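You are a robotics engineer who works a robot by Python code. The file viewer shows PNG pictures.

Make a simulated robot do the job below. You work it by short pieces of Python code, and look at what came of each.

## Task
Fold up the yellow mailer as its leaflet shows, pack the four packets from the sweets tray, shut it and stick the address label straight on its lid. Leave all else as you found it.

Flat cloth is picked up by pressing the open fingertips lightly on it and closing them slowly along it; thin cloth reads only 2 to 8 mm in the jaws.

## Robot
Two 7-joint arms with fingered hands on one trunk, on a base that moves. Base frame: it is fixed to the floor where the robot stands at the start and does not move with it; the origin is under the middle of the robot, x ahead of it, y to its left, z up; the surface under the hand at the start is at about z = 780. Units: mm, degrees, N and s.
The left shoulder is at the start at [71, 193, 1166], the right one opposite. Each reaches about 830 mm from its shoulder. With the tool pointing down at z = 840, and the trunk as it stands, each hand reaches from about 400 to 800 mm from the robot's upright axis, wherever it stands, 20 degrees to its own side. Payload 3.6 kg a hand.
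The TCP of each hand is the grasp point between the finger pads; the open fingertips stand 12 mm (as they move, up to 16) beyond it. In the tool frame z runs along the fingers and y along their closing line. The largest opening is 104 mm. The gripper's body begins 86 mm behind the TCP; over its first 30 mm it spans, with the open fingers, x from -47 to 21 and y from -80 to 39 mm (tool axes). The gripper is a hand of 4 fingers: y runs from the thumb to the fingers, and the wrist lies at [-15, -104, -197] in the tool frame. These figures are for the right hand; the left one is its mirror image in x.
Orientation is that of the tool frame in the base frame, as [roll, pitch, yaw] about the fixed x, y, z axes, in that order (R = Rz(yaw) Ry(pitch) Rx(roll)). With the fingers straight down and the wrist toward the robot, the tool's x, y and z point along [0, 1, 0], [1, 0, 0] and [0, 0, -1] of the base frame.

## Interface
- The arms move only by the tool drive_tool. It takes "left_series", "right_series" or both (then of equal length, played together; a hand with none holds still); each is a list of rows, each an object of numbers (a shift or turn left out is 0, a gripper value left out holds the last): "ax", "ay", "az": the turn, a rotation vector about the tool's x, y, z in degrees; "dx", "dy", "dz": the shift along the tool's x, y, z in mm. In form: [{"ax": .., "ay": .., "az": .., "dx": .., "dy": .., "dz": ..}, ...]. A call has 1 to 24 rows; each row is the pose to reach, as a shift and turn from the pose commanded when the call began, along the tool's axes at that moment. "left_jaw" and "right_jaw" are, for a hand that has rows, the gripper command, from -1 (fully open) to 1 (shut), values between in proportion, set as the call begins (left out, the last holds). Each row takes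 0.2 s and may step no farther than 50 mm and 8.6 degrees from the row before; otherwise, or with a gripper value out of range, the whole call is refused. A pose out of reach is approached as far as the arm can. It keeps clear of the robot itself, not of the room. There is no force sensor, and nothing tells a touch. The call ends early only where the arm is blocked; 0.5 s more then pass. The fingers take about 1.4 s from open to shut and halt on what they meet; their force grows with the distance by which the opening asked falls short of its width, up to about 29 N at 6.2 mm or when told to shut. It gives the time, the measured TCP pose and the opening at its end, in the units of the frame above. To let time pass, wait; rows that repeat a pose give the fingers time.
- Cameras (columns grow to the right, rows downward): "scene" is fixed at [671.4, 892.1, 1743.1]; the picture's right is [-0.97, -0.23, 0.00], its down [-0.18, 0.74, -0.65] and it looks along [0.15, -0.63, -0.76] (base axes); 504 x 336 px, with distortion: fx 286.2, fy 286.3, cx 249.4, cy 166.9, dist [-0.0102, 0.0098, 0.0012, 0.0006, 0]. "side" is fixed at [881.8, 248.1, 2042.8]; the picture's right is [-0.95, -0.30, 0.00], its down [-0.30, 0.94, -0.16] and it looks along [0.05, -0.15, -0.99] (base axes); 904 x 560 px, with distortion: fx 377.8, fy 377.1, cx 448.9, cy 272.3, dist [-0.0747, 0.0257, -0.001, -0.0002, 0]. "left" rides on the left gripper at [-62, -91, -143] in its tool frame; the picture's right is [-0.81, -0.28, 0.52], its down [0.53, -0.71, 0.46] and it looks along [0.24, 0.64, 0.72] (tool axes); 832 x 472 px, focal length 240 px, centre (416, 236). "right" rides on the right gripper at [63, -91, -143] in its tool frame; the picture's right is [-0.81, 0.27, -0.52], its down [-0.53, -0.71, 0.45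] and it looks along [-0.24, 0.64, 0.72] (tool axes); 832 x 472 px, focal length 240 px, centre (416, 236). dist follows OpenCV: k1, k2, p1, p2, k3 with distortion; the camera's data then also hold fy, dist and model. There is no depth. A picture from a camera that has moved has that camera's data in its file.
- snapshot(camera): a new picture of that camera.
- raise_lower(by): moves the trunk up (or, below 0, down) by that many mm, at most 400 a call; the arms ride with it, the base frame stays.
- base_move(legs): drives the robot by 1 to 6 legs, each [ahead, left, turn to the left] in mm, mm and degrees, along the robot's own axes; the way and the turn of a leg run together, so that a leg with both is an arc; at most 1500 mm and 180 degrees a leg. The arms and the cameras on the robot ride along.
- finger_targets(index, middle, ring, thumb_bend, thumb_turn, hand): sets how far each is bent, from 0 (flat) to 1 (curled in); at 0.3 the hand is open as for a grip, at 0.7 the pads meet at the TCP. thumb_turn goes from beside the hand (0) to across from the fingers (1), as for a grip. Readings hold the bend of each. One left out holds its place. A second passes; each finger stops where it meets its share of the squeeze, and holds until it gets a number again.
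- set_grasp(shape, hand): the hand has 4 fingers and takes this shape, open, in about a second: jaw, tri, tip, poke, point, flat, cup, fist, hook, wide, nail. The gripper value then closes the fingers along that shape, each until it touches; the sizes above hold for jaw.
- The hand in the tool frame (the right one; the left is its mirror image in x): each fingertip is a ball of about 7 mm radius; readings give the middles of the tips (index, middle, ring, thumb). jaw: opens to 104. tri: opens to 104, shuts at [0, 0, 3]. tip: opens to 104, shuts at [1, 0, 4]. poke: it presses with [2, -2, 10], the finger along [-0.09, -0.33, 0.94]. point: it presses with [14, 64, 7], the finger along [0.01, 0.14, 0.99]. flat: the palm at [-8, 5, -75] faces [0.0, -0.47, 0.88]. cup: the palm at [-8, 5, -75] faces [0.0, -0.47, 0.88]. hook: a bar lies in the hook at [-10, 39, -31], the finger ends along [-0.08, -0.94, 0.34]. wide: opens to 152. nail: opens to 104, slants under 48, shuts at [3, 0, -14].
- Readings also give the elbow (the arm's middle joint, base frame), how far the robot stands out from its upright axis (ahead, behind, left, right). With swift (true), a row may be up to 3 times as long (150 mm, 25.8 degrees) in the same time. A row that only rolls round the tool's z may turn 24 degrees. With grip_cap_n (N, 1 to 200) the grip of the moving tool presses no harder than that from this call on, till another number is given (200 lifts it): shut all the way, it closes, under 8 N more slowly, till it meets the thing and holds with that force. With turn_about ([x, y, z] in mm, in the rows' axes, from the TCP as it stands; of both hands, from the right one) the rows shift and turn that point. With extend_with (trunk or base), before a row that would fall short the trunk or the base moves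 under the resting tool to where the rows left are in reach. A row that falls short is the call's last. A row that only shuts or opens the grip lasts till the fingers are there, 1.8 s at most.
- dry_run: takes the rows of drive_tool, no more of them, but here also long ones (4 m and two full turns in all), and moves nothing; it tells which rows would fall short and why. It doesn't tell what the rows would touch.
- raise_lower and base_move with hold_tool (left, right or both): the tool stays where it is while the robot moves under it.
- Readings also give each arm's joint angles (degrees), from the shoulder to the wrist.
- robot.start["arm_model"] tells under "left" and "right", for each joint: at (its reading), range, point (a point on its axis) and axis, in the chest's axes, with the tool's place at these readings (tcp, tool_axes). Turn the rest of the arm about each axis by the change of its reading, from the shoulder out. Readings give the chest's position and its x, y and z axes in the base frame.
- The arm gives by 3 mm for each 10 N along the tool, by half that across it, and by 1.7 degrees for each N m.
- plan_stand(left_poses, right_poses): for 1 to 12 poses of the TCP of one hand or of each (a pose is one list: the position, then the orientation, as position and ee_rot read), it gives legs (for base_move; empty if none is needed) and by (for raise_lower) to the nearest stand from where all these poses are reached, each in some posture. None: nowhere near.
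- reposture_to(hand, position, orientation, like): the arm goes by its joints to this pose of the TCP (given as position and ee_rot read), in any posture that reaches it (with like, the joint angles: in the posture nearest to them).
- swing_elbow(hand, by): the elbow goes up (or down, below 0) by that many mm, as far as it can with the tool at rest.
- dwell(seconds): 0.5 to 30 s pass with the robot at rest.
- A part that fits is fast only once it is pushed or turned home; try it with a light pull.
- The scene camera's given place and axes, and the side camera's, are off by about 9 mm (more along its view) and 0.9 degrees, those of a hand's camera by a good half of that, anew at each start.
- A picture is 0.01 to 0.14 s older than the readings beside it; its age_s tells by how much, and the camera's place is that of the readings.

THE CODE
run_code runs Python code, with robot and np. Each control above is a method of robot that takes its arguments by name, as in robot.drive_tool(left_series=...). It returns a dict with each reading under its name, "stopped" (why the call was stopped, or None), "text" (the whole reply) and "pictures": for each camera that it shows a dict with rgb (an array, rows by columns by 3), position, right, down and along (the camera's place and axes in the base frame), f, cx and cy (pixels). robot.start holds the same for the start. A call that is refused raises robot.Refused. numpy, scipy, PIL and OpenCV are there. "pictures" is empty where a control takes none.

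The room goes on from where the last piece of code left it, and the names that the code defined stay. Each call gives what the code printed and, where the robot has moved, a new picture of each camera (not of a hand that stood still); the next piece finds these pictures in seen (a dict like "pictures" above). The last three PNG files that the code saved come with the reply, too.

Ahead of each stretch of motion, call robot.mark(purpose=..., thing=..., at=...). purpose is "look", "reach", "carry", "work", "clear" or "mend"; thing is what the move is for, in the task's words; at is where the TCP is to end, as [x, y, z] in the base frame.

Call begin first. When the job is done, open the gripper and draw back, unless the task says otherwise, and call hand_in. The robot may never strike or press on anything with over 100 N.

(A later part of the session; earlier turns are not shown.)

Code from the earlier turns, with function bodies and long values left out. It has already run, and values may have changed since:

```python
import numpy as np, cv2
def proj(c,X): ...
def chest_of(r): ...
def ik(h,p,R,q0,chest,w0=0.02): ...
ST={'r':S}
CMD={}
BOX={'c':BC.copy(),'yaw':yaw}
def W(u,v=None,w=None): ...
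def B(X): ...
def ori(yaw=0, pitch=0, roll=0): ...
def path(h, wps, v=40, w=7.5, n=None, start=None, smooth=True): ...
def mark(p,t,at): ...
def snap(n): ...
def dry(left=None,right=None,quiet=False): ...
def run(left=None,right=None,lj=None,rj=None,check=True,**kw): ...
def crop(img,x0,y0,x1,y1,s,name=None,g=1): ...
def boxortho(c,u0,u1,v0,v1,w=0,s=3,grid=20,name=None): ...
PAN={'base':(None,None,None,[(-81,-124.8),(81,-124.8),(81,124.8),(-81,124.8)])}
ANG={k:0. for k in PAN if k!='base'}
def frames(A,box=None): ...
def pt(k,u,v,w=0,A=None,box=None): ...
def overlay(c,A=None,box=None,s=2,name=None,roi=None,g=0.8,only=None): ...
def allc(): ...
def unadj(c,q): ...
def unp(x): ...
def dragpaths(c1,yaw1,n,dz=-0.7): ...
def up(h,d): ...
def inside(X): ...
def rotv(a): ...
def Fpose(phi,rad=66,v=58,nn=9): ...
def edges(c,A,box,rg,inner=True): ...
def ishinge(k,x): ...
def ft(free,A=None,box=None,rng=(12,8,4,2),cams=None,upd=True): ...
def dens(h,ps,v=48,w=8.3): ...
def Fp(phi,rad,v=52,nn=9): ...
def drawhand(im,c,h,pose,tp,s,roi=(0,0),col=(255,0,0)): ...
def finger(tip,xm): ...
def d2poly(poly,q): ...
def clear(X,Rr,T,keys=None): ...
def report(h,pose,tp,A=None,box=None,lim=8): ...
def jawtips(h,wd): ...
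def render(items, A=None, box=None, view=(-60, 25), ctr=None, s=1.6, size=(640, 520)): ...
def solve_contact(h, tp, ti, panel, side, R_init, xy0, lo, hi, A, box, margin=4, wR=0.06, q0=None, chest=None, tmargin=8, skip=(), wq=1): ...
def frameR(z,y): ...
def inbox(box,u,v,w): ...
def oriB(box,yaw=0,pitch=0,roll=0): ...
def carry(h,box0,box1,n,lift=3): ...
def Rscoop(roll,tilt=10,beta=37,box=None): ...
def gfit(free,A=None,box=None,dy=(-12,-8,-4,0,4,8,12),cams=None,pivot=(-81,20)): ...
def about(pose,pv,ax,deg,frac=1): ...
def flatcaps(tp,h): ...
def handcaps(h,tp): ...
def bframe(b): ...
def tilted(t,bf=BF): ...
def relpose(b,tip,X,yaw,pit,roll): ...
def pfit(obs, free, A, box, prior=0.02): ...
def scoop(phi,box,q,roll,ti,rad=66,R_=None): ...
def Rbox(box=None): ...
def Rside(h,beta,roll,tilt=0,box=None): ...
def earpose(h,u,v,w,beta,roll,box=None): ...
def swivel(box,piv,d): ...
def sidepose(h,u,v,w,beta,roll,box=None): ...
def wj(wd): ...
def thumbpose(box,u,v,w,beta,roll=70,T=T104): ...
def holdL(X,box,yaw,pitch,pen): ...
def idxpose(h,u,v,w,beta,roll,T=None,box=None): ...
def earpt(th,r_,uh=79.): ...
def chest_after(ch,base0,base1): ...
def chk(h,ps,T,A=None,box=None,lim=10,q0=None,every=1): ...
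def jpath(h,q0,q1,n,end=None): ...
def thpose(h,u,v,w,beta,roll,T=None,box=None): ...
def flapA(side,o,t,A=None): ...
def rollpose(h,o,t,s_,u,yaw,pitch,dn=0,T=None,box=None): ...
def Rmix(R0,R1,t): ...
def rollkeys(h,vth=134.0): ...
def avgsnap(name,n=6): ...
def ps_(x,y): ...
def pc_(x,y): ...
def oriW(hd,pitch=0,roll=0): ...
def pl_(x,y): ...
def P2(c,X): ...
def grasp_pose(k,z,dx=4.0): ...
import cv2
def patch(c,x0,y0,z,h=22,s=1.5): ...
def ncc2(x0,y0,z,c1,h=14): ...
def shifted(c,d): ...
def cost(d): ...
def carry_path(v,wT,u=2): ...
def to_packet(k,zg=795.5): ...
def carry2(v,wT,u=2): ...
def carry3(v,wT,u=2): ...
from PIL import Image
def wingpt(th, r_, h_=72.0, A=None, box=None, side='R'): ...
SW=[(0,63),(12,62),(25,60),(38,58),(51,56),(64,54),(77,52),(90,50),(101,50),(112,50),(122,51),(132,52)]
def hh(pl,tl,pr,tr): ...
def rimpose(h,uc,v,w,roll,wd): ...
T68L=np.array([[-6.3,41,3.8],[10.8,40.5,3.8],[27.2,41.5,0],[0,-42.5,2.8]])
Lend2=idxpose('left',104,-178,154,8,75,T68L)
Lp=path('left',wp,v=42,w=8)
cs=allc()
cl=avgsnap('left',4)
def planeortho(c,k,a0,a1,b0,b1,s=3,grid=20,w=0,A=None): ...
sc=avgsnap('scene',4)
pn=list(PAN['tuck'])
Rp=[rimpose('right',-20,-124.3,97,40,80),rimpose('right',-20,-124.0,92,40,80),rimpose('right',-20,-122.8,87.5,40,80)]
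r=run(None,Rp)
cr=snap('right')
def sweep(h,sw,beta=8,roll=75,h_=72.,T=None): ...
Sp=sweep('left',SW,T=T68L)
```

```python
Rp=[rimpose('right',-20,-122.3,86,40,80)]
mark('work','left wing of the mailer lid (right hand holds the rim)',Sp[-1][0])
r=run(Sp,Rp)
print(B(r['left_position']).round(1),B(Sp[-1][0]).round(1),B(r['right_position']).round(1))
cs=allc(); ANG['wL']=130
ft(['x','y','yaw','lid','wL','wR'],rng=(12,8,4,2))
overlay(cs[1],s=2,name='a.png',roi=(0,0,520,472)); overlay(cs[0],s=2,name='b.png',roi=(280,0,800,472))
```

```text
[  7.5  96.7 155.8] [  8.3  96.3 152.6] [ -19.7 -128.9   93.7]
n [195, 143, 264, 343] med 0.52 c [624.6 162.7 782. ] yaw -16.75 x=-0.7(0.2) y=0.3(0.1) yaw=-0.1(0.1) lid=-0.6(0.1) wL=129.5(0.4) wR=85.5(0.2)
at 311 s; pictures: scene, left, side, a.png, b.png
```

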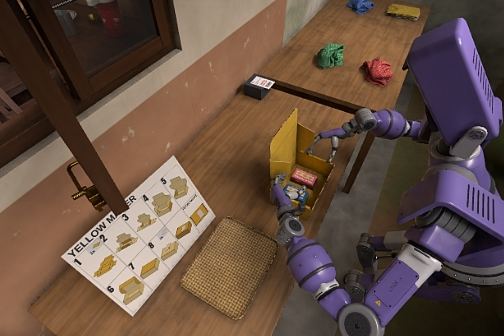

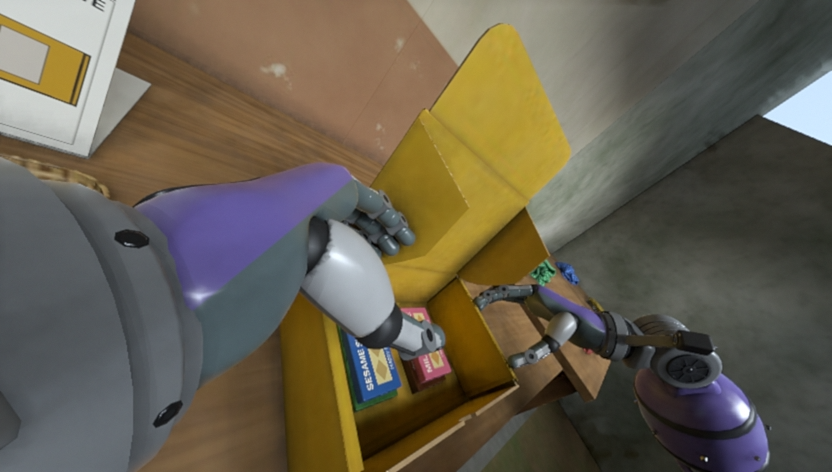

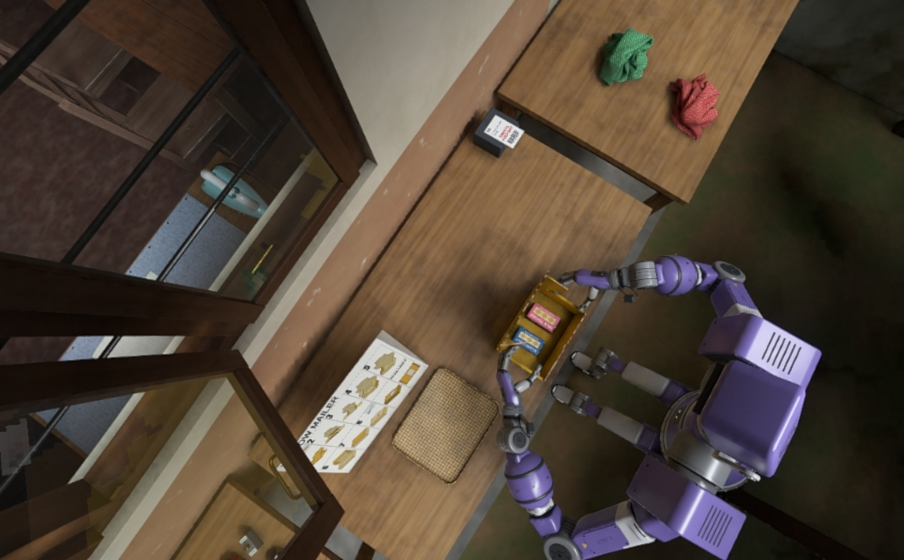

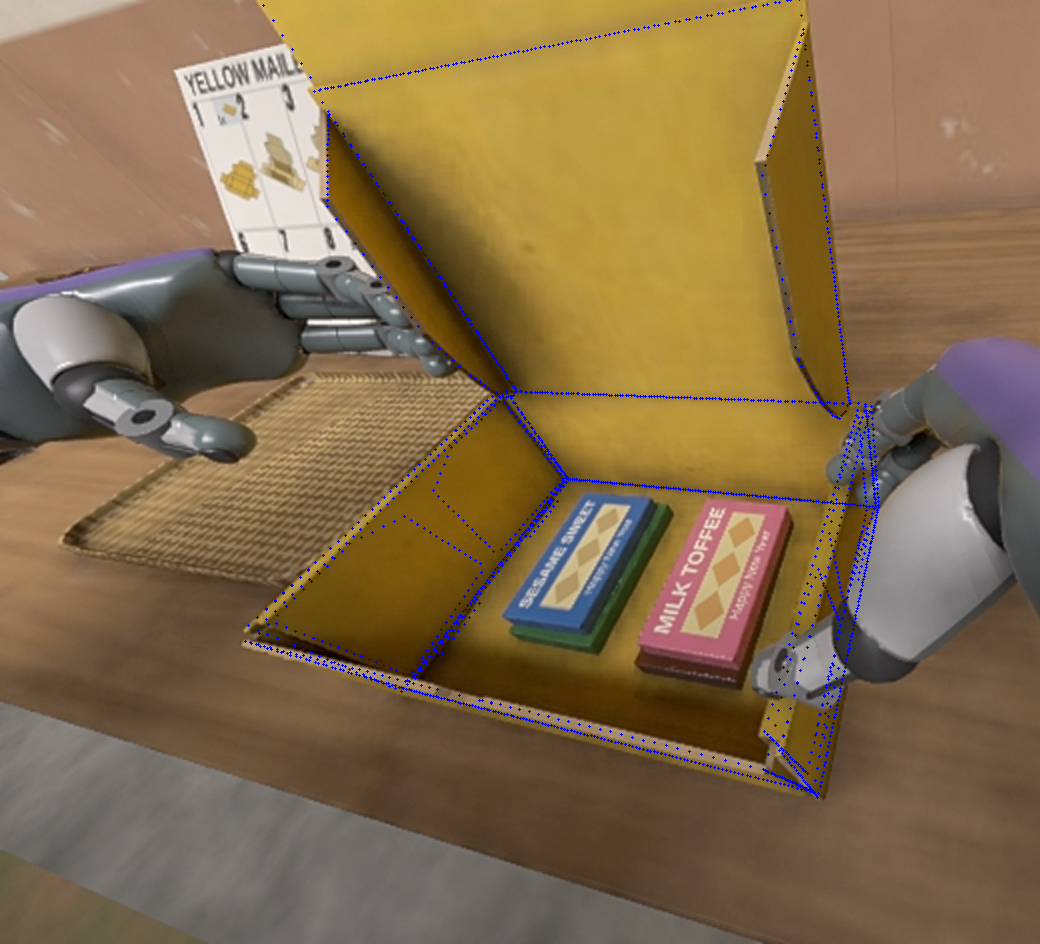

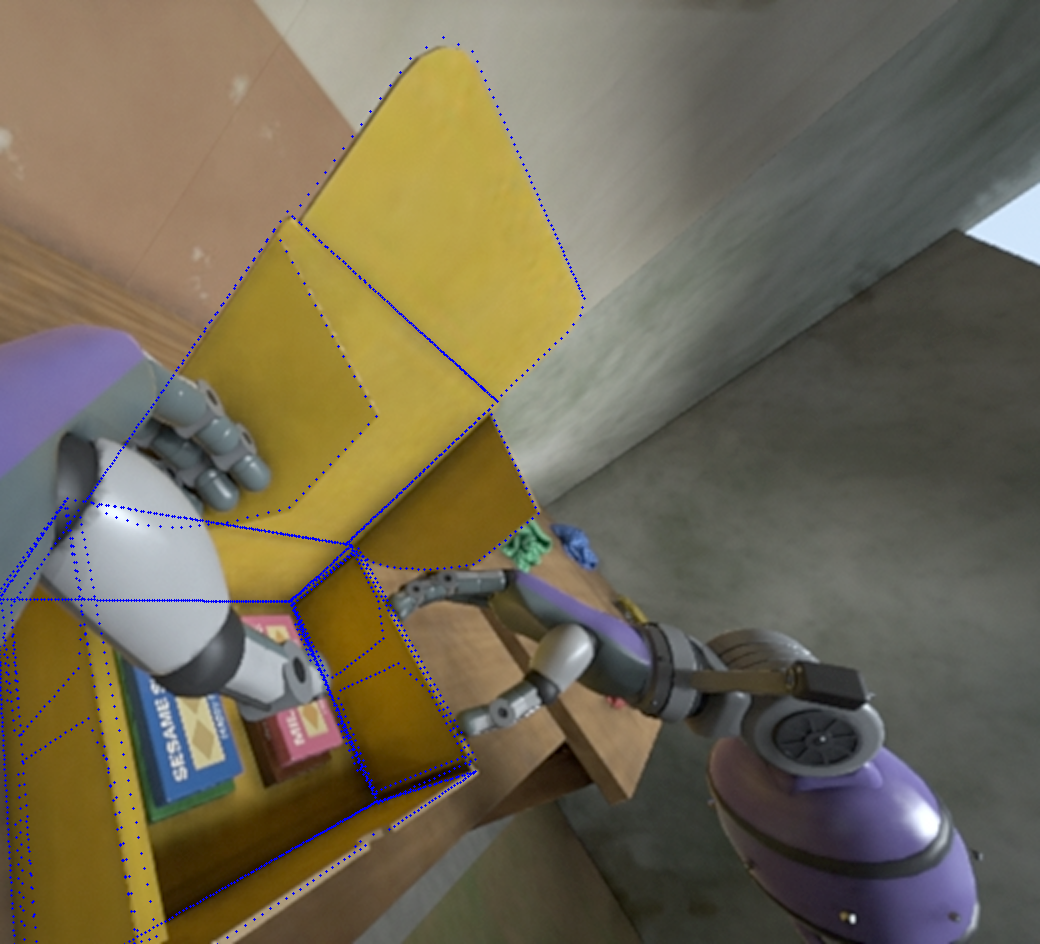

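```python
T104L=np.array([[-6,59,3],[11,59,4],[28,60,0],[0,-60,2.]])
A_={'wL':85,'oL':88.5,'sL':91.5,'iL':88.5}
c_=chest_of(ST['r']); qL0=np.array(ST['r']['left_joint angles'])
for beta,roll,v in [(35,65,70),(40,60,62),(45,60,56),(45,50,56),(50,55,50),(55,50,42)]:
    x=idxpose('left',81+66*np.tan(np.radians(4))+8.2+1.5,-v,66,beta,roll,T104L)
    q,e1,e2=ik('left',x[0],x[1],qL0,c_)
    print(beta,roll,v,B(x[0]).round(),q.round(),round(e1,1),report('left',x,T104L,A_,lim=14))
def tuckpt(phi,th,r_,off=0.,v=0.):
    # point at radius r_ on the tuck, off mm outside its mid-plane; phi = tilt of the lid from upright
    return pt('tuck',322.5+r_,v,-off,{'lid':phi+90-ANG['B'],'tuck':th})
def AA(phi,th): return {**A_,'lid':phi+90-ANG['B'],'tuck':th}
qR0=np.array(ST['r']['right_joint angles'])
for yaw in (0,):
  for p in (10,20,30,40):
    R_=ori(yaw,p); X=tuckpt(-4,0,62,0,20)-R_@np.array([0,0,3.5])
    q,e1,e2=ik('right',X,R_,qR0,c_); print(p,B(X).round(),q.round(),round(e1,1),round(e2,1))
```

```text
35 65 70 [ 50. 108.  62.] [ 68.  34. -42.  63. 121. -71. -17.] 0.0 f0-B:1 f1-B:6 f2-B:14 f0-lid:8 th-eFL:11 f0-eBL:13 f1-eBL:13 th-eBL:11 th-oL:5 th-iL:12 f0-wL:10
40 60 62 [ 54. 104.  62.] [ 72.  33. -45.  61. 118. -74. -19.] 0.0 f0-B:1 f1-B:7 f0-lid:8 th-eBL:9 th-oL:6 th-iL:12 f0-wL:13
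45 60 56 [ 58. 102.  62.] [ 76.  29. -46.  52. 117. -81. -24.] 0.0 f0-B:1 f1-B:8 f0-lid:9 th-eBL:11 th-oL:7 th-iL:14
45 50 56 [ 58. 102.  63.] [ 76.  33. -49.  64. 112. -74. -21.] 0.0 f0-B:1 f1-B:9 f0-lid:7 palm-lid:12 th-eBL:11 th-oL:8 palm-wL:12
50 55 50 [62. 99. 63.] [ 80.  26. -48.  49. 114. -84. -28.] 0.0 f0-B:1 f1-B:9 f0-lid:8 th-eBL:12 th-oL:8
55 50 42 [67. 94. 63.] [ 83.  24. -51.  47. 111. -85. -32.] 0.0 f0-B:1 f1-B:10 f0-lid:8 th-eBL:10 th-oL:7 th-sL:13 th-iL:13
10 [101.  20. 306.] [  99.   10.  -48.  106.   25. -114.   55.] 0.0 0.0
20 [101.  20. 306.] [  92.    8.  -47.  113.   10. -112.   51.] 0.0 0.0
30 [100.  20. 306.] [  85.    8.  -48.  119.   -3. -107.   48.] 0.0 0.0
40 [100.  20. 305.] [ 77.   7. -48. 123. -18. -99.  44.] 0.0 0.0
at 311 s; pictures: none, as the robot has not moved
```

```python
VT=15.; R0T=62.
TP=np.array([[6,7.5,4],[-11,7.5,4],[-27,8.5,0],[0,-9,3.]])
def pinchpose(phi,th,p): 
    R_=ori(0,p); return (tuckpt(phi,th,R0T,0,VT)-R_@np.array([0,-0.5,3.5]),R_)
def pushpose(phi,th,p,wd=32,r0=None):
    R_=ori(0,p); lag=phi+th-p; r_=(r0 or R0T)-3-7*np.radians(lag-20)
    return (tuckpt(phi,th,r_,8.2,VT)-R_@np.array([0,(wd+14)/2,4.]),R_),r_
PIN=[(-4,0,28),(-3,12,30),(0,24,34),(3,36,41),(7,47,48),(11,57,56),(16,66,63),(21,73,69),(26,79,73)]
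PUSH=[(31,84,73),(37,89,71),(43,93,68),(49,97,64),(55,100,60),(60,101,57),(65,100,55),(69,97,53),(72,94,52)]
q=qR0; q,_,_=ik('right',*pinchpose(*PIN[0]),q,c_)
full=[]
for a in PIN:
    x=pinchpose(*a); full.append(x); q,e1,e2=ik('right',x[0],x[1],q,c_); print(a,B(x[0]).round(),q.round(),round(e1,1),report('right',x,TP,AA(*a[:2]),lim=10))
for a in PUSH:
    x,r_=pushpose(*a); full.append(x); q,e1,e2=ik('right',x[0],x[1],q,c_); print(a,round(r_),B(x[0]).round(),q.round(),round(e1,1),report('right',x,jawtips('right',32),AA(*a[:2]),lim=10),'tip',B(tuckpt(a[0],a[1],75.5,1.2)).round())
G=pinchpose(*PIN[0]); pre=(G[0]-G[1]@np.array([0,0,35.]),G[1])
Rp=path('right',[rimpose('right',-20,-128,106,40,80),(W(-35,-130,190),Rmix(CMD['right'][1],G[1],0.3)),(W(0,-65,305),Rmix(CMD['right'][1],G[1],0.7)),(W(55,0,346),G[1]),pre,G],v=44,w=8)
print(len(Rp)); chk('right',Rp,jawtips('right',50),A=AA(-4,0),lim=16)
dry(None,Rp[::2]+full)
```

```text
(-4, 0, 28) [101.  15. 306.] [  86.    9.  -47.  119.    0. -108.   49.] 0.0 f0-tuck:-1 f1-tuck:-1 f2-tuck:-3 th-tuck:-2
(-3, 12, 30) [ 84.  15. 306.] [  85.   10.  -49.  123.   -2. -110.   50.] 0.0 f0-tuck:-1 f1-tuck:-1 f2-tuck:-1 th-tuck:-1
(0, 24, 34) [ 60.  15. 301.] [  83.   11.  -53.  129.   -8. -112.   51.] 0.0 f0-tuck:-1 f1-tuck:-1 f2-tuck:-0 th-tuck:-1
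(3, 36, 41) [ 37.  15. 292.] [  81.   13.  -61.  135.  -18. -111.   55.] 0.0 f0-tuck:-0 f1-tuck:-0 f2-tuck:0 th-tuck:-1
(7, 47, 48) [ 15.  15. 279.] [  78.   16.  -70.  139.  -30. -110.   58.] 0.0 f0-tuck:-1 f1-tuck:-1 f2-tuck:1 th-tuck:-1
(11, 57, 56) [ -4.  15. 264.] [  76.   19.  -80.  139.  -45. -108.   62.] 0.0 f0-tuck:-1 f1-tuck:-1 f2-tuck:1 th-tuck:-1
(16, 66, 63) [-21.  15. 246.] [  73.   21.  -90.  137.  -58. -106.   67.] 0.0 f0-tuck:-1 f1-tuck:-1 f2-tuck:1 th-tuck:-1
(21, 73, 69) [-35.  15. 228.] [  71.   22.  -96.  133.  -69. -105.   72.] 0.0 f0-tuck:-1 f1-tuck:-1 f2-tuck:1 th-tuck:-2
(26, 79, 73) [-46.  15. 211.] [  70.   22. -101.  129.  -76. -105.   76.] 0.0 f0-tuck:-2 f1-tuck:-2 f2-tuck:1 th-tuck:-2
(31, 84, 73) 56 [-60.  15. 181.] [  67.   22. -104.  126.  -80. -107.   79.] 0.0 f0-tuck:-0 f1-tuck:-0 f2-tuck:3 tip [-64.   0. 188.]
(37, 89, 71) 55 [-69.  15. 163.] [  65.   22. -105.  125.  -80. -107.   80.] 0.0 f0-tuck:-0 f1-tuck:-0 f2-tuck:4 tip [-71.   0. 166.]
(43, 93, 68) 53 [-77.  15. 146.] [  63.   22. -105.  124.  -79. -108.   81.] 0.0 f0-tuck:-0 f1-tuck:-0 f2-tuck:4 tip [-75.   0. 145.]
(49, 97, 64) 51 [-82.  15. 130.] [  61.   22. -105.  124.  -77. -108.   82.] 0.0 f0-tuck:-0 f1-tuck:-0 f2-tuck:4 tip [-76.   0. 125.]
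(55, 100, 60) 50 [-87.  15. 114.] [  60.   22. -105.  125.  -74. -108.   82.] 0.0 th-F:3 f0-tuck:-0 f1-tuck:-0 f2-tuck:4 tip [-76.  -0. 106.]
(60, 101, 57) 49 [-90.  15. 101.] [  59.   22. -104.  125.  -71. -108.   83.] 0.0 th-F:3 f0-tuck:-0 f1-tuck:-0 f2-tuck:3 tip [-77.   0.  91.]
(65, 100, 55) 48 [-94.  15.  89.] [  58.   22. -104.  124.  -70. -108.   84.] 0.0 th-F:8 f0-tuck:-0 f1-tuck:-0 f2-tuck:3 tip [-78.   0.  77.]
(69, 97, 53) 48 [-98.  15.  79.] [  57.   22. -104.  124.  -69. -108.   85.] 0.0 f0-F:6 f1-F:8 f2-F:8 f0-tuck:-0 f1-tuck:-0 f2-tuck:3 tip [-81.   0.  66.]
(72, 94, 52) 48 [-101.   15.   72.] [  57.   22. -104.  123.  -68. -108.   86.] 0.0 f0-F:-2 f1-F:1 f2-F:0 f0-tuck:-0 f1-tuck:-0 f2-tuck:3 tip [-84.  -0.  59.]
11
0 [-20.0, -132.0, 106.0] [25, 47, -7, 133, 50, -60, 56]  th-eFR:16 f0-oR:13 f1-oR:8 th-oR:11 f0-sR:13 f1-sR:8 th-sR:11 f0-iR:14 f1-iR:14 th-iR:13 f0-wR:16
1 [-27.0, -131.0, 146.0] [29, 49, -7, 141, 45, -69, 62]  f0-wR:5
2 [-34.0, -130.0, 186.0] [41, 53, -10, 143, 49, -76, 64] ERR 10.8 f0-wR:10
3 [-26.0, -113.0, 221.0] [60, 49, -21, 143, 47, -89, 68] ERR 14.9 f0-wR:14 f1-wR:8
4 [-15.0, -93.0, 255.0] [75, 42, -32, 143, 43, -102, 72] ERR 13.2 
5 [-5.0, -74.0, 289.0] [86, 35, -39, 143, 38, -111, 74] ERR 7.1 
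6 [13.0, -50.0, 314.0] [96, 32, -49, 141, 33, -114, 76]  
7 [36.0, -22.0, 332.0] [106, 27, -59, 134, 30, -114, 77]  
8 [62.0, 4.0, 344.0] [110, 21, -64, 126, 26, -113, 74]  
9 [91.0, 15.0, 324.0] [108, 21, -67, 120, 22, -107, 73]  
10 [101.0, 15.0, 306.0] [107, 21, -68, 119, 20, -104, 74]  
right hand would fall short: row 2, 3, 4, 5 (row 2: joint 4 at its end (1 is at the shoulder); short by 23.0 mm and 4.0 degrees; another posture of the arm reaches the last pose; with extend_with the robot looks for a place from which the rows are in reach)
right fingertips at the last pose, as now bent (base frame): [[565.0, 204.0, 887.0], [558.0, 187.0, 886.0], [553.0, 172.0, 891.0], [511.0, 217.0, 817.0]]
at 311 s; pictures: scene, side
```

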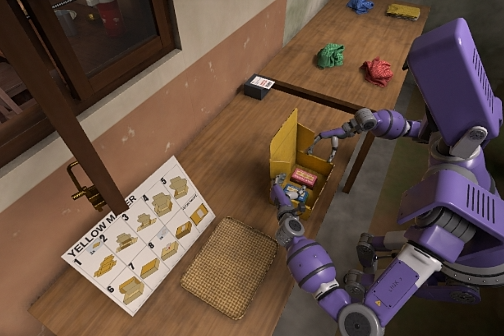

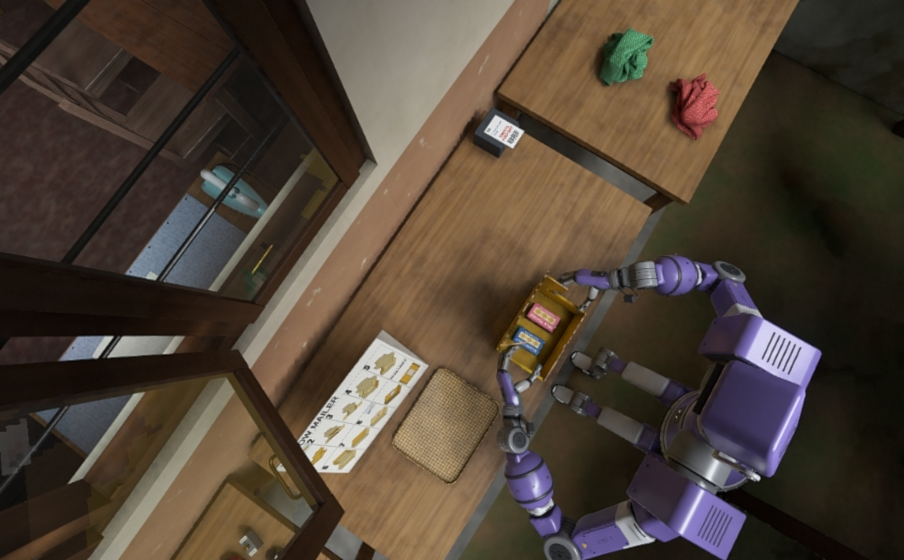

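```python
VT=30.
PUSH=[(31,84,72),(37,89,68),(43,93,64),(49,97,59),(55,100,55),(60,101,52),(65,100,50),(68,98,50),(71,95,50)]
WD=44
G=pinchpose(*PIN[0]); Rr0=CMD['right'][1]
Rp=path('right',[rimpose('right',-20,-130,106,40,80),(W(-5,-170,150),Rmix(Rr0,G[1],0.05)),(W(45,-180,240),Rmix(Rr0,G[1],0.25)),(W(95,-140,312),Rmix(Rr0,G[1],0.55)),(W(101,-60,314),Rmix(Rr0,G[1],0.9)),G],v=44,w=8)
print(len(Rp)); q=chk('right',Rp,jawtips('right',WD),A=AA(-4,0),lim=16)
full=[]
for a in PIN:
    x=pinchpose(*a); full.append(x); q,e1,e2=ik('right',x[0],x[1],q,c_); print(a,B(x[0]).round(),q.round(),round(e1,1))
for a in PUSH:
    x,r_=pushpose(*a,wd=WD); full.append(x); q,e1,e2=ik('right',x[0],x[1],q,c_); print(a,round(r_),B(x[0]).round(),q.round(),round(e1,1),report('right',x,jawtips('right',WD),AA(*a[:2]),lim=12),'tip',B(tuckpt(a[0],a[1],75.5,1.2)).round())
dry(None,Rp); dry(None,Rp[1::2]+full[1:])
Ls=idxpose('left',81+60*np.tan(np.radians(4))+8.2+2,-62,60,40,60,T104L)
Lp=path('left',sweep('left',[(112,52),(90,55)],T=T68L)+[idxpose('left',62,-165,140,14,72,T104L),idxpose('left',108,-160,95,26,66,T104L),idxpose('left',108,-110,66,36,61,T104L),idxpose('left',103,-75,60,40,60,T104L),Ls],v=32,w=7)
print(len(Lp)); chk('left',Lp,T104L,A={**A_,'wL':85},lim=12); dry(Lp,None)
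```

```text
12
0 [-20.0, -134.0, 106.0] [25, 48, -7, 133, 51, -59, 56]  f0-oR:13 f1-oR:10 th-oR:12 f0-sR:13 f1-sR:10 th-sR:12 f0-iR:15 f1-iR:15 th-iR:14
1 [-9.0, -160.0, 138.0] [27, 52, -2, 132, 57, -62, 55]  
2 [8.0, -173.0, 173.0] [34, 55, -2, 132, 59, -66, 56]  
3 [28.0, -177.0, 209.0] [45, 55, -6, 131, 60, -72, 57]  
4 [49.0, -177.0, 245.0] [57, 54, -10, 129, 58, -78, 58]  
5 [71.0, -160.0, 277.0] [70, 48, -18, 127, 52, -86, 58]  
6 [92.0, -142.0, 308.0] [81, 43, -25, 125, 46, -92, 57]  
7 [97.0, -109.0, 313.0] [86, 37, -34, 126, 36, -97, 58]  
8 [100.0, -73.0, 314.0] [90, 31, -43, 126, 25, -101, 59]  
9 [101.0, -33.0, 312.0] [94, 24, -50, 123, 18, -105, 60]  
10 [101.0, 9.0, 308.0] [96, 17, -56, 119, 12, -107, 62]  th-tuck:16
11 [101.0, 30.0, 306.0] [97, 14, -59, 117, 10, -108, 63]  th-tuck:15
(-4, 0, 28) [101.  30. 306.] [  97.   14.  -59.  117.   10. -108.   63.] 0.0
(-3, 12, 30) [ 84.  30. 306.] [  96.   14.  -60.  121.    8. -110.   64.] 0.0
(0, 24, 34) [ 60.  30. 301.] [  95.   15.  -64.  127.    2. -113.   66.] 0.0
(3, 36, 41) [ 37.  30. 292.] [  89.   14.  -68.  133.  -13. -114.   63.] 0.0
(7, 47, 48) [ 15.  30. 279.] [  85.   15.  -76.  136.  -27. -114.   64.] 0.0
(11, 57, 56) [ -4.  30. 264.] [  83.   16.  -87.  137.  -41. -114.   68.] 0.0
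(16, 66, 63) [-21.  30. 246.] [  82.   17.  -96.  135.  -54. -113.   71.] 0.0
(21, 73, 69) [-35.  30. 228.] [  80.   17. -103.  131.  -64. -114.   75.] 0.0
(26, 79, 73) [-46.  30. 211.] [  78.   17. -108.  127.  -71. -114.   78.] 0.0
(31, 84, 72) 56 [-62.  30. 176.] [  73.   17. -110.  124.  -75. -114.   80.] 0.0 f0-tuck:-0 f1-tuck:-0 f2-tuck:3 tip [-64.   0. 188.]
(37, 89, 68) 54 [-72.  30. 159.] [  70.   17. -109.  124.  -74. -114.   80.] 0.0 f0-tuck:-0 f1-tuck:-0 f2-tuck:4 tip [-71.   0. 166.]
(43, 93, 64) 53 [-80.  30. 142.] [  68.   17. -109.  124.  -72. -114.   81.] 0.0 f0-tuck:-0 f1-tuck:-0 f2-tuck:4 tip [-75.   0. 145.]
(49, 97, 59) 51 [-87.  30. 126.] [  66.   17. -108.  125.  -69. -114.   81.] 0.0 th-F:11 f0-tuck:-0 f1-tuck:-0 f2-tuck:4 tip [-76.   0. 125.]
(55, 100, 55) 49 [-92.  30. 111.] [  64.   18. -107.  126.  -66. -114.   82.] 0.0 th-F:9 f0-tuck:-0 f1-tuck:-0 f2-tuck:3 tip [-76.  -0. 106.]
(60, 101, 52) 48 [-95.  30.  99.] [  63.   18. -107.  126.  -63. -114.   82.] 0.0 f0-tuck:-0 f1-tuck:-0 f2-tuck:3 tip [-77.   0.  91.]
(65, 100, 50) 47 [-99.  30.  86.] [  62.   18. -106.  125.  -62. -113.   84.] 0.0 f0-tuck:-0 f1-tuck:-0 f2-tuck:3 tip [-78.   0.  77.]
(68, 98, 50) 47 [-102.   30.   78.] [  61.   18. -107.  124.  -63. -113.   85.] 0.0 f0-F:9 f1-F:9 f0-tuck:-0 f1-tuck:-0 f2-tuck:3 tip [-80.   0.  69.]
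(71, 95, 50) 47 [-105.   30.   71.] [  61.   18. -108.  122.  -63. -113.   86.] 0.0 f0-F:1 f1-F:1 f2-F:6 f0-tuck:-0 f1-tuck:-0 f2-tuck:3 tip [-83.  -0.  61.]
every row is in reach
right fingertips at the last pose, as now bent (base frame): [[774.0, 157.0, 1105.0], [766.0, 140.0, 1105.0], [763.0, 125.0, 1110.0], [697.0, 177.0, 1064.0]]
every row is in reach
right fingertips at the last pose, as now bent (base frame): [[568.0, 219.0, 884.0], [560.0, 202.0, 883.0], [555.0, 187.0, 889.0], [511.0, 232.0, 817.0]]
10
0 [3.0, 109.0, 153.0] [42, 57, -31, 110, 122, -30, 10]  f0-wL:-8 f1-wL:-7 f2-wL:-7
1 [-2.0, 137.0, 152.0] [38, 58, -25, 108, 127, -35, 5]  f0-wL:-1 f1-wL:2 f2-wL:10
2 [3.0, 164.0, 142.0] [40, 57, -24, 101, 130, -44, 0]  
3 [12.0, 185.0, 130.0] [45, 55, -25, 93, 130, -53, -4]  
4 [34.0, 187.0, 111.0] [54, 50, -29, 81, 127, -62, -8]  
5 [55.0, 190.0, 92.0] [63, 44, -33, 67, 124, -71, -14]  
6 [60.0, 169.0, 76.0] [67, 39, -37, 61, 120, -75, -18]  
7 [63.0, 145.0, 61.0] [71, 34, -40, 56, 117, -78, -22]  
8 [61.0, 117.0, 56.0] [73, 31, -42, 55, 116, -78, -22]  f0-B:9
9 [54.0, 104.0, 56.0] [71, 31, -42, 60, 115, -76, -20]  f0-B:2 f1-B:8 f0-lid:11 th-eBL:9 th-oL:6
every row is in reach
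left fingertips at the last pose, as now bent (base frame): [[724.0, 211.0, 843.0], [731.0, 214.0, 828.0], [741.0, 219.0, 816.0], [682.0, 281.0, 838.0]]
at 311 s; pictures: scene, side
```

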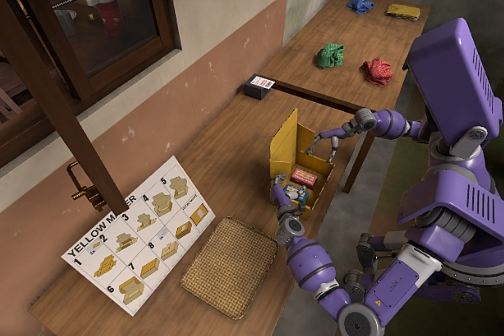

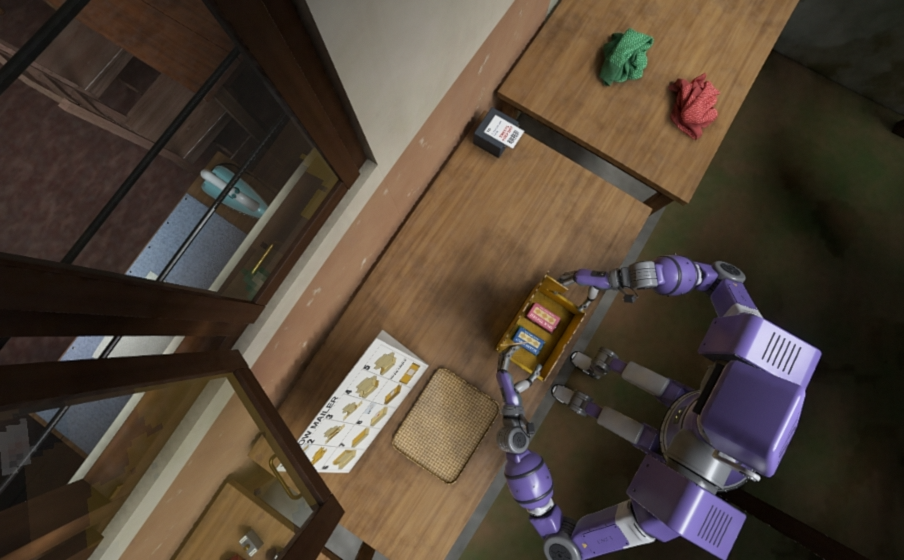

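```python
VT=15.
G=pinchpose(*PIN[0])
Ls=idxpose('left',81+60*np.tan(np.radians(4))+8.2+3,-57,60,44,60,T104L)
T86L=(T68L+T104L)/2
L1=sweep('left',[(120,53)],T=T86L)+sweep('left',[(103,55),(86,57),(72,60)],T=T104L)
R1=[CMD['right'],CMD['right'],rimpose('right',-20,-124.3,94,40,80),rimpose('right',-20,-130,106,40,80)]
mark('clear','left wing of the mailer lid',L1[-1][0])
r=run(L1,R1,lj=-1)
Lp=path('left',[idxpose('left',66,-168,136,15,71,T104L),idxpose('left',110,-160,95,27,66,T104L),idxpose('left',110,-110,66,38,61,T104L),idxpose('left',105,-72,60,44,60,T104L),Ls],n=12)
Rp=path('right',[(W(-5,-170,150),Rmix(Rr0,G[1],0.05)),(W(45,-180,240),Rmix(Rr0,G[1],0.25)),(W(95,-140,312),Rmix(Rr0,G[1],0.55)),(W(101,-60,314),Rmix(Rr0,G[1],0.9)),G],v=42,w=8)
mark('reach','tuck flap of the mailer lid (left hand goes behind the box as a stop)',G[0])
r=run(Lp,Rp,rj=wj(WD))
print(B(r['left_position']).round(1),B(Ls[0]).round(1),r['left_fingertips'])
print(B(r['right_position']).round(1),r['right_gripper_width'],r['right_joint angles'])
cs=allc(); ANG['wL']=85
ft(['x','y','yaw','lid','wL','wR','tuck'],rng=(8,4,2))
overlay(cs[1],s=2,name='a.png',roi=(100,60,700,472)); overlay(cs[0],s=2,name='b.png',roi=(280,0,832,472))
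```

```text
[ 58.4 103.   56.3] [ 57.8 102.   56.3] [[-6.1, 59.0, 3.2], [10.5, 59.5, 4.1], [26.7, 60.0, 0.2], [0.1, -60.2, 1.7]]
[102.2  16.2 306.5] 44.8 [96.5, 16.8, -58.4, 118.8, 11.1, -106.8, 62.8]
n [130, 50, 295, 353] med 0.63 c [625.4 162.7 782. ] yaw -16.76 x=0.8(0.3) y=0.1(0.2) yaw=-0.0(0.1) lid=1.1(0.2) wL=87.7(0.3) wR=83.0(1.0) tuck=-2.3(1.0)
at 315 s; pictures: scene, right, left, side, a.png, b.png
```

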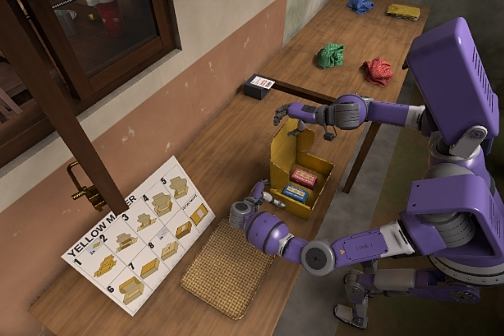

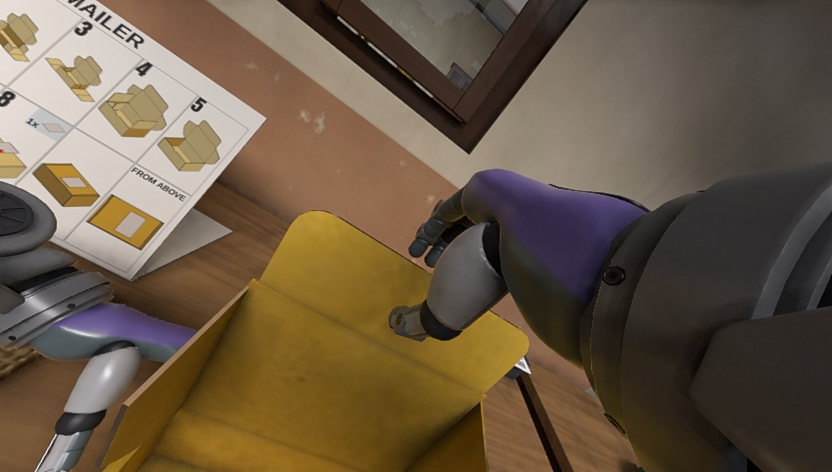

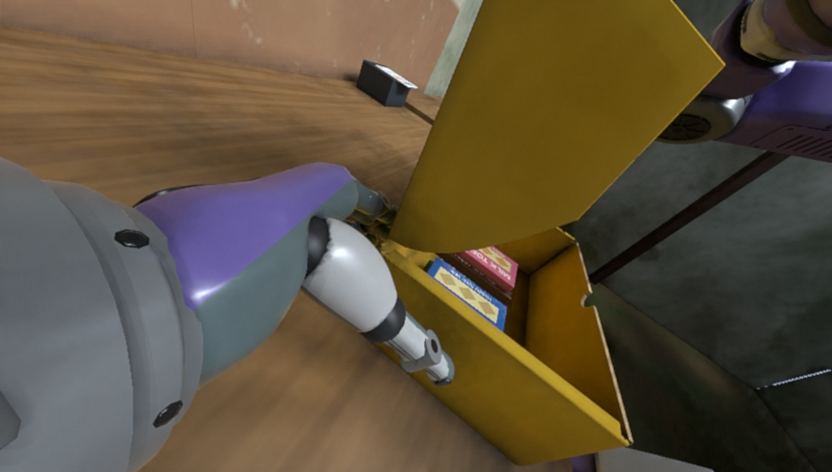

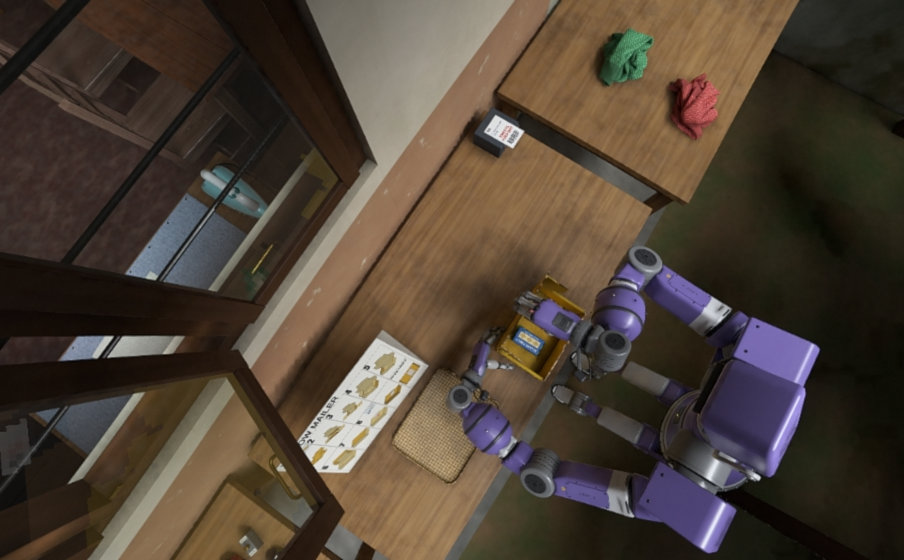

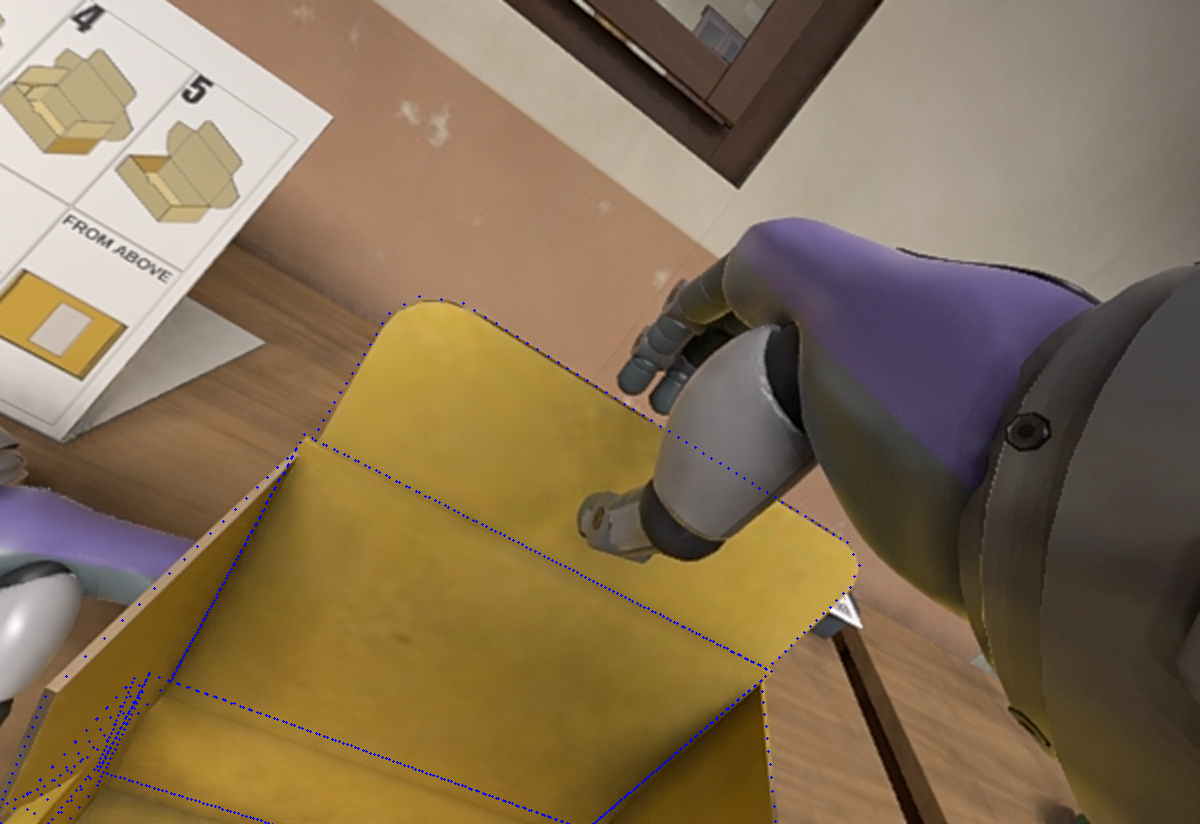

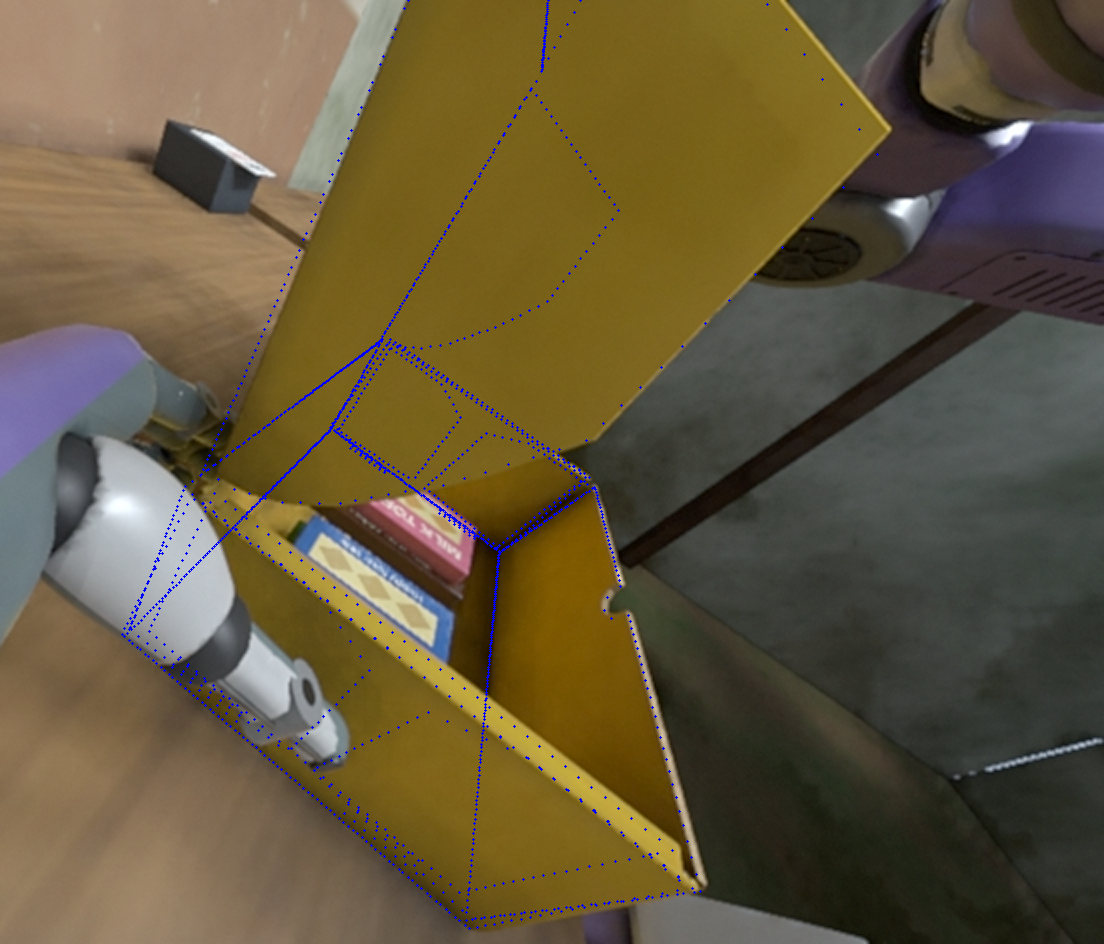

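```python
ANG.update(lid=0.3,tuck=0,wL=86,wR=85.5)
G=pinchpose(*PIN[0])
Ls2=idxpose('left',81+60*np.tan(np.radians(4))+8.2+1.0,-57,60,44,60,T104L)
mark('work','tuck flap of the mailer lid',pinchpose(*PIN[-1])[0])
r=run([Ls2],None)if False else None
r=run(None,[G],rj=1,grip_cap_n=12)
print(r['right_gripper_width'],r['right_fingertips'],r['time'])
cs=allc(); ft(['lid','tuck'],rng=(8,4,2),upd=False)
if r['right_gripper_width']<8:
    Rp=dens('right',[pinchpose(*a) for a in PIN[1:]])
    r=run([Ls2],Rp)
    print(B(r['right_position']).round(1),B(Rp[-1][0]).round(1),r['right_gripper_width'],r['right_fingertips'],r['right_joint angles'])
    cs=allc(); ANG.update(lid=30,tuck=79)
    ft(['x','y','yaw','lid','tuck','B'],rng=(12,8,4,2))
    overlay(cs[1],s=2,name='a.png',roi=(100,60,700,472)); overlay(cs[0],s=2,name='b.png',roi=(280,0,832,472))
```

```text
6.0 [[6.3, 4.4, 3.0], [-11.0, 5.7, 2.1], [-28.2, 5.0, 0.1], [0.3, -14.0, 2.9]] 317.6
n [118, 30, 322, 361] med 0.52 c [625.4 162.7 782. ] yaw -16.76 lid=2.0(0.1) tuck=-1.2(0.9)
[-50.5  15.  217. ] [-46.   15.  210.7] 3.7 [[6.8, 6.4, 4.3], [-12.5, 6.4, 4.1], [-27.6, 7.2, 0.6], [0.1, -5.6, 0.7]] [67.2, 22.3, -98.7, 130.1, -78.0, -103.3, 74.5]
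n [102, 38, 356, 272] med 0.57 c [634.4 157.8 782. ] yaw -17.71 x=9.0(0.4) y=-4.9(0.2) yaw=-0.9(0.1) lid=46.7(0.5) tuck=36.9(0.9) B=85.4(0.3)
at 320 s; pictures: scene, right, side, a.png, b.png
```

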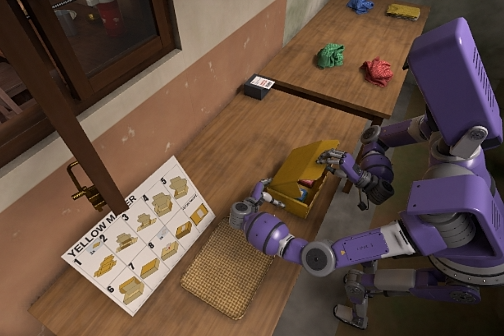

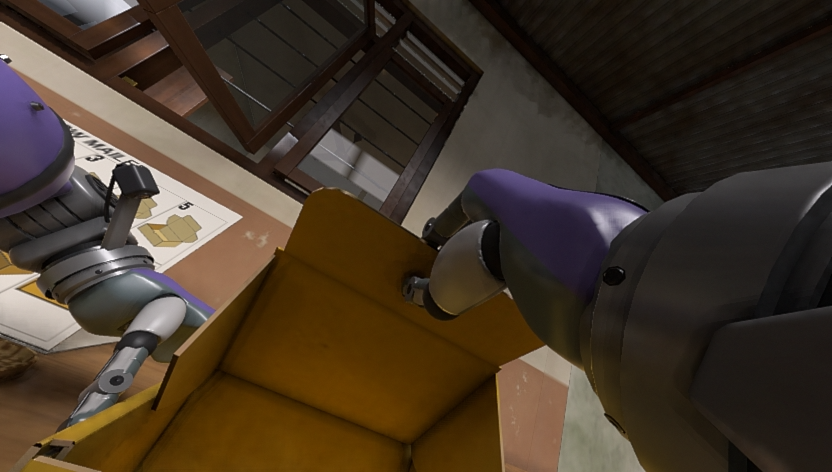

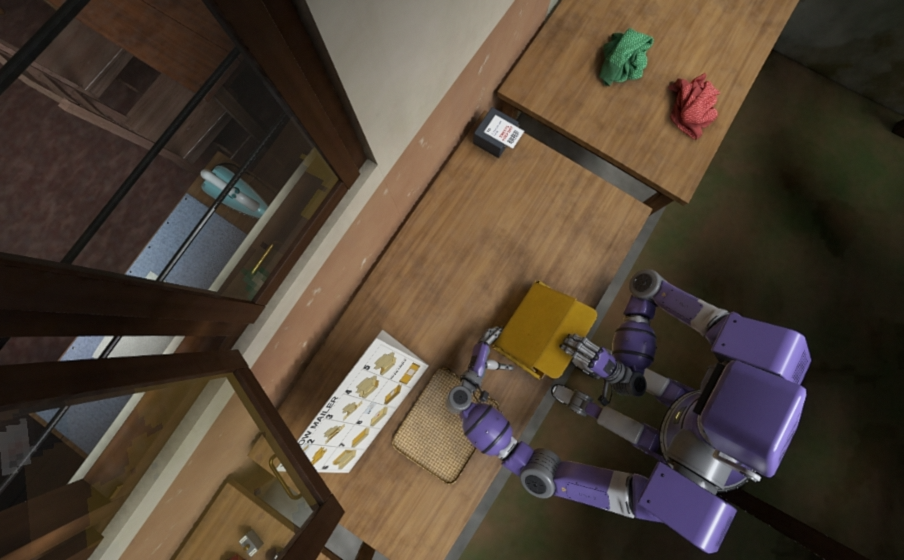

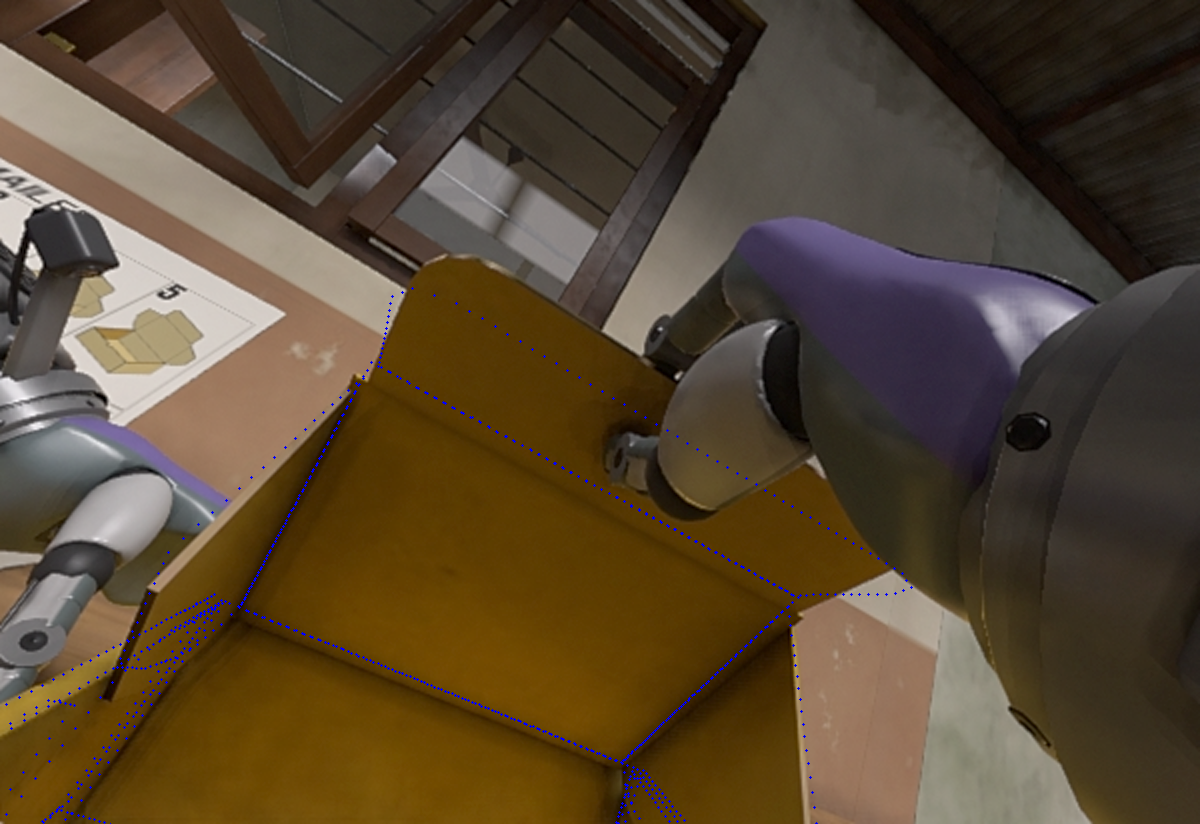

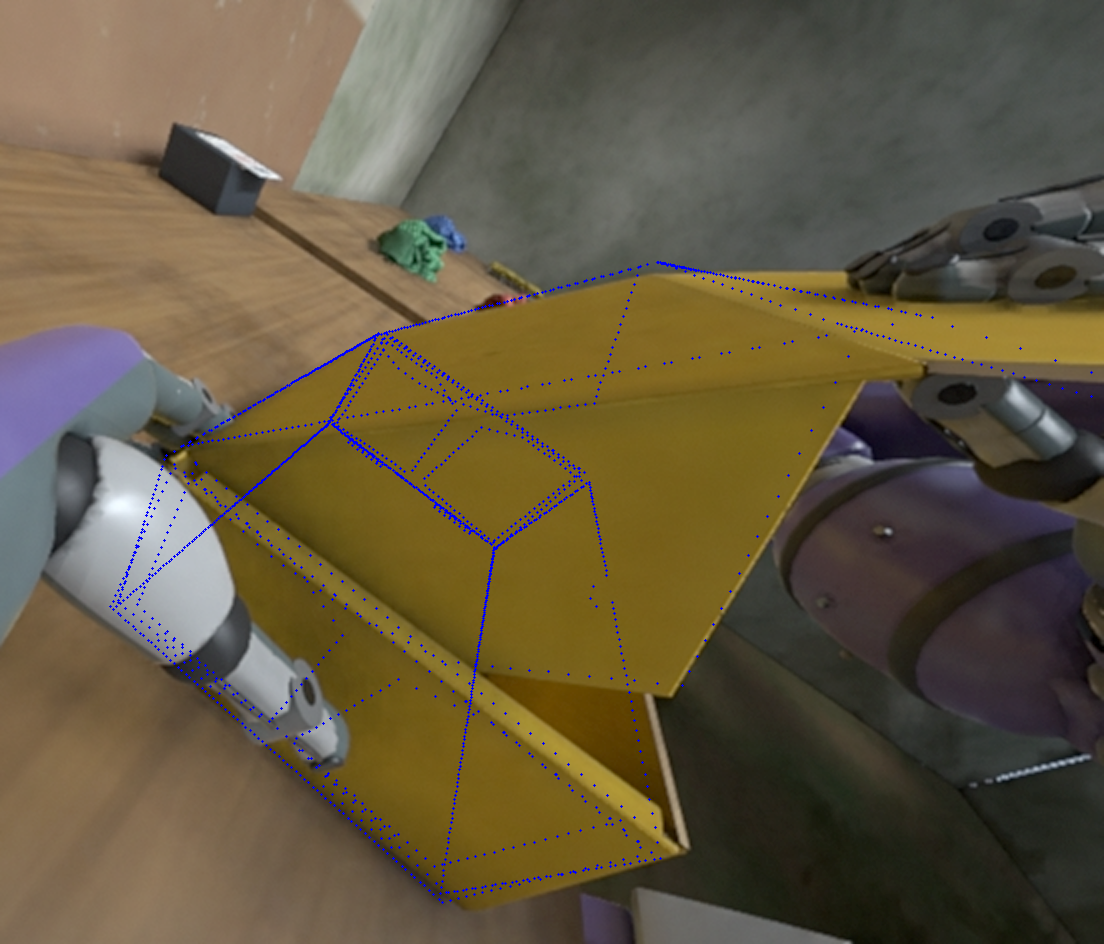

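```python
BOX['c']=np.array([627.5,162.0,782.]); BOX['yaw']=-17.0
cs=[avgsnap(n,3) for n in('left','right','side','scene')]
ANG.update(lid=48,tuck=22,B=86,wL=88,wR=88)
a,b=ft(['x','y','yaw','lid','tuck','B','ry','z'],rng=(10,6,4,2),upd=False)
overlay(cs[1],a,b,s=2,name='a.png',roi=(0,60,700,472)); overlay(cs[0],a,b,s=2,name='b.png',roi=(280,0,832,472))
Image.fromarray(np.hstack([overlay(cs[3],a,b,s=6,roi=(235,115,375,230)),cv2.resize(overlay(cs[2],a,b,s=5,roi=(470,260,630,398)),(800,690))])).save('c.png')
print(b)
```

```text
n [168, 62, 229, 220] med 0.52 c [630.6 159.  784.4] yaw -17.01 x=3.1(0.3) y=-3.0(0.1) yaw=-0.0(0.1) lid=51.2(0.3) tuck=20.8(0.4) B=85.2(0.2) ry=2.1(0.2) z=2.4(0.2)
{'c': array([630.59717237, 158.9812086 , 784.44489693]), 'yaw': np.float64(-17.008582050786973), 'ry': np.float64(2.1057491523152296)}
at 320 s; pictures: a.png, b.png, c.png
```

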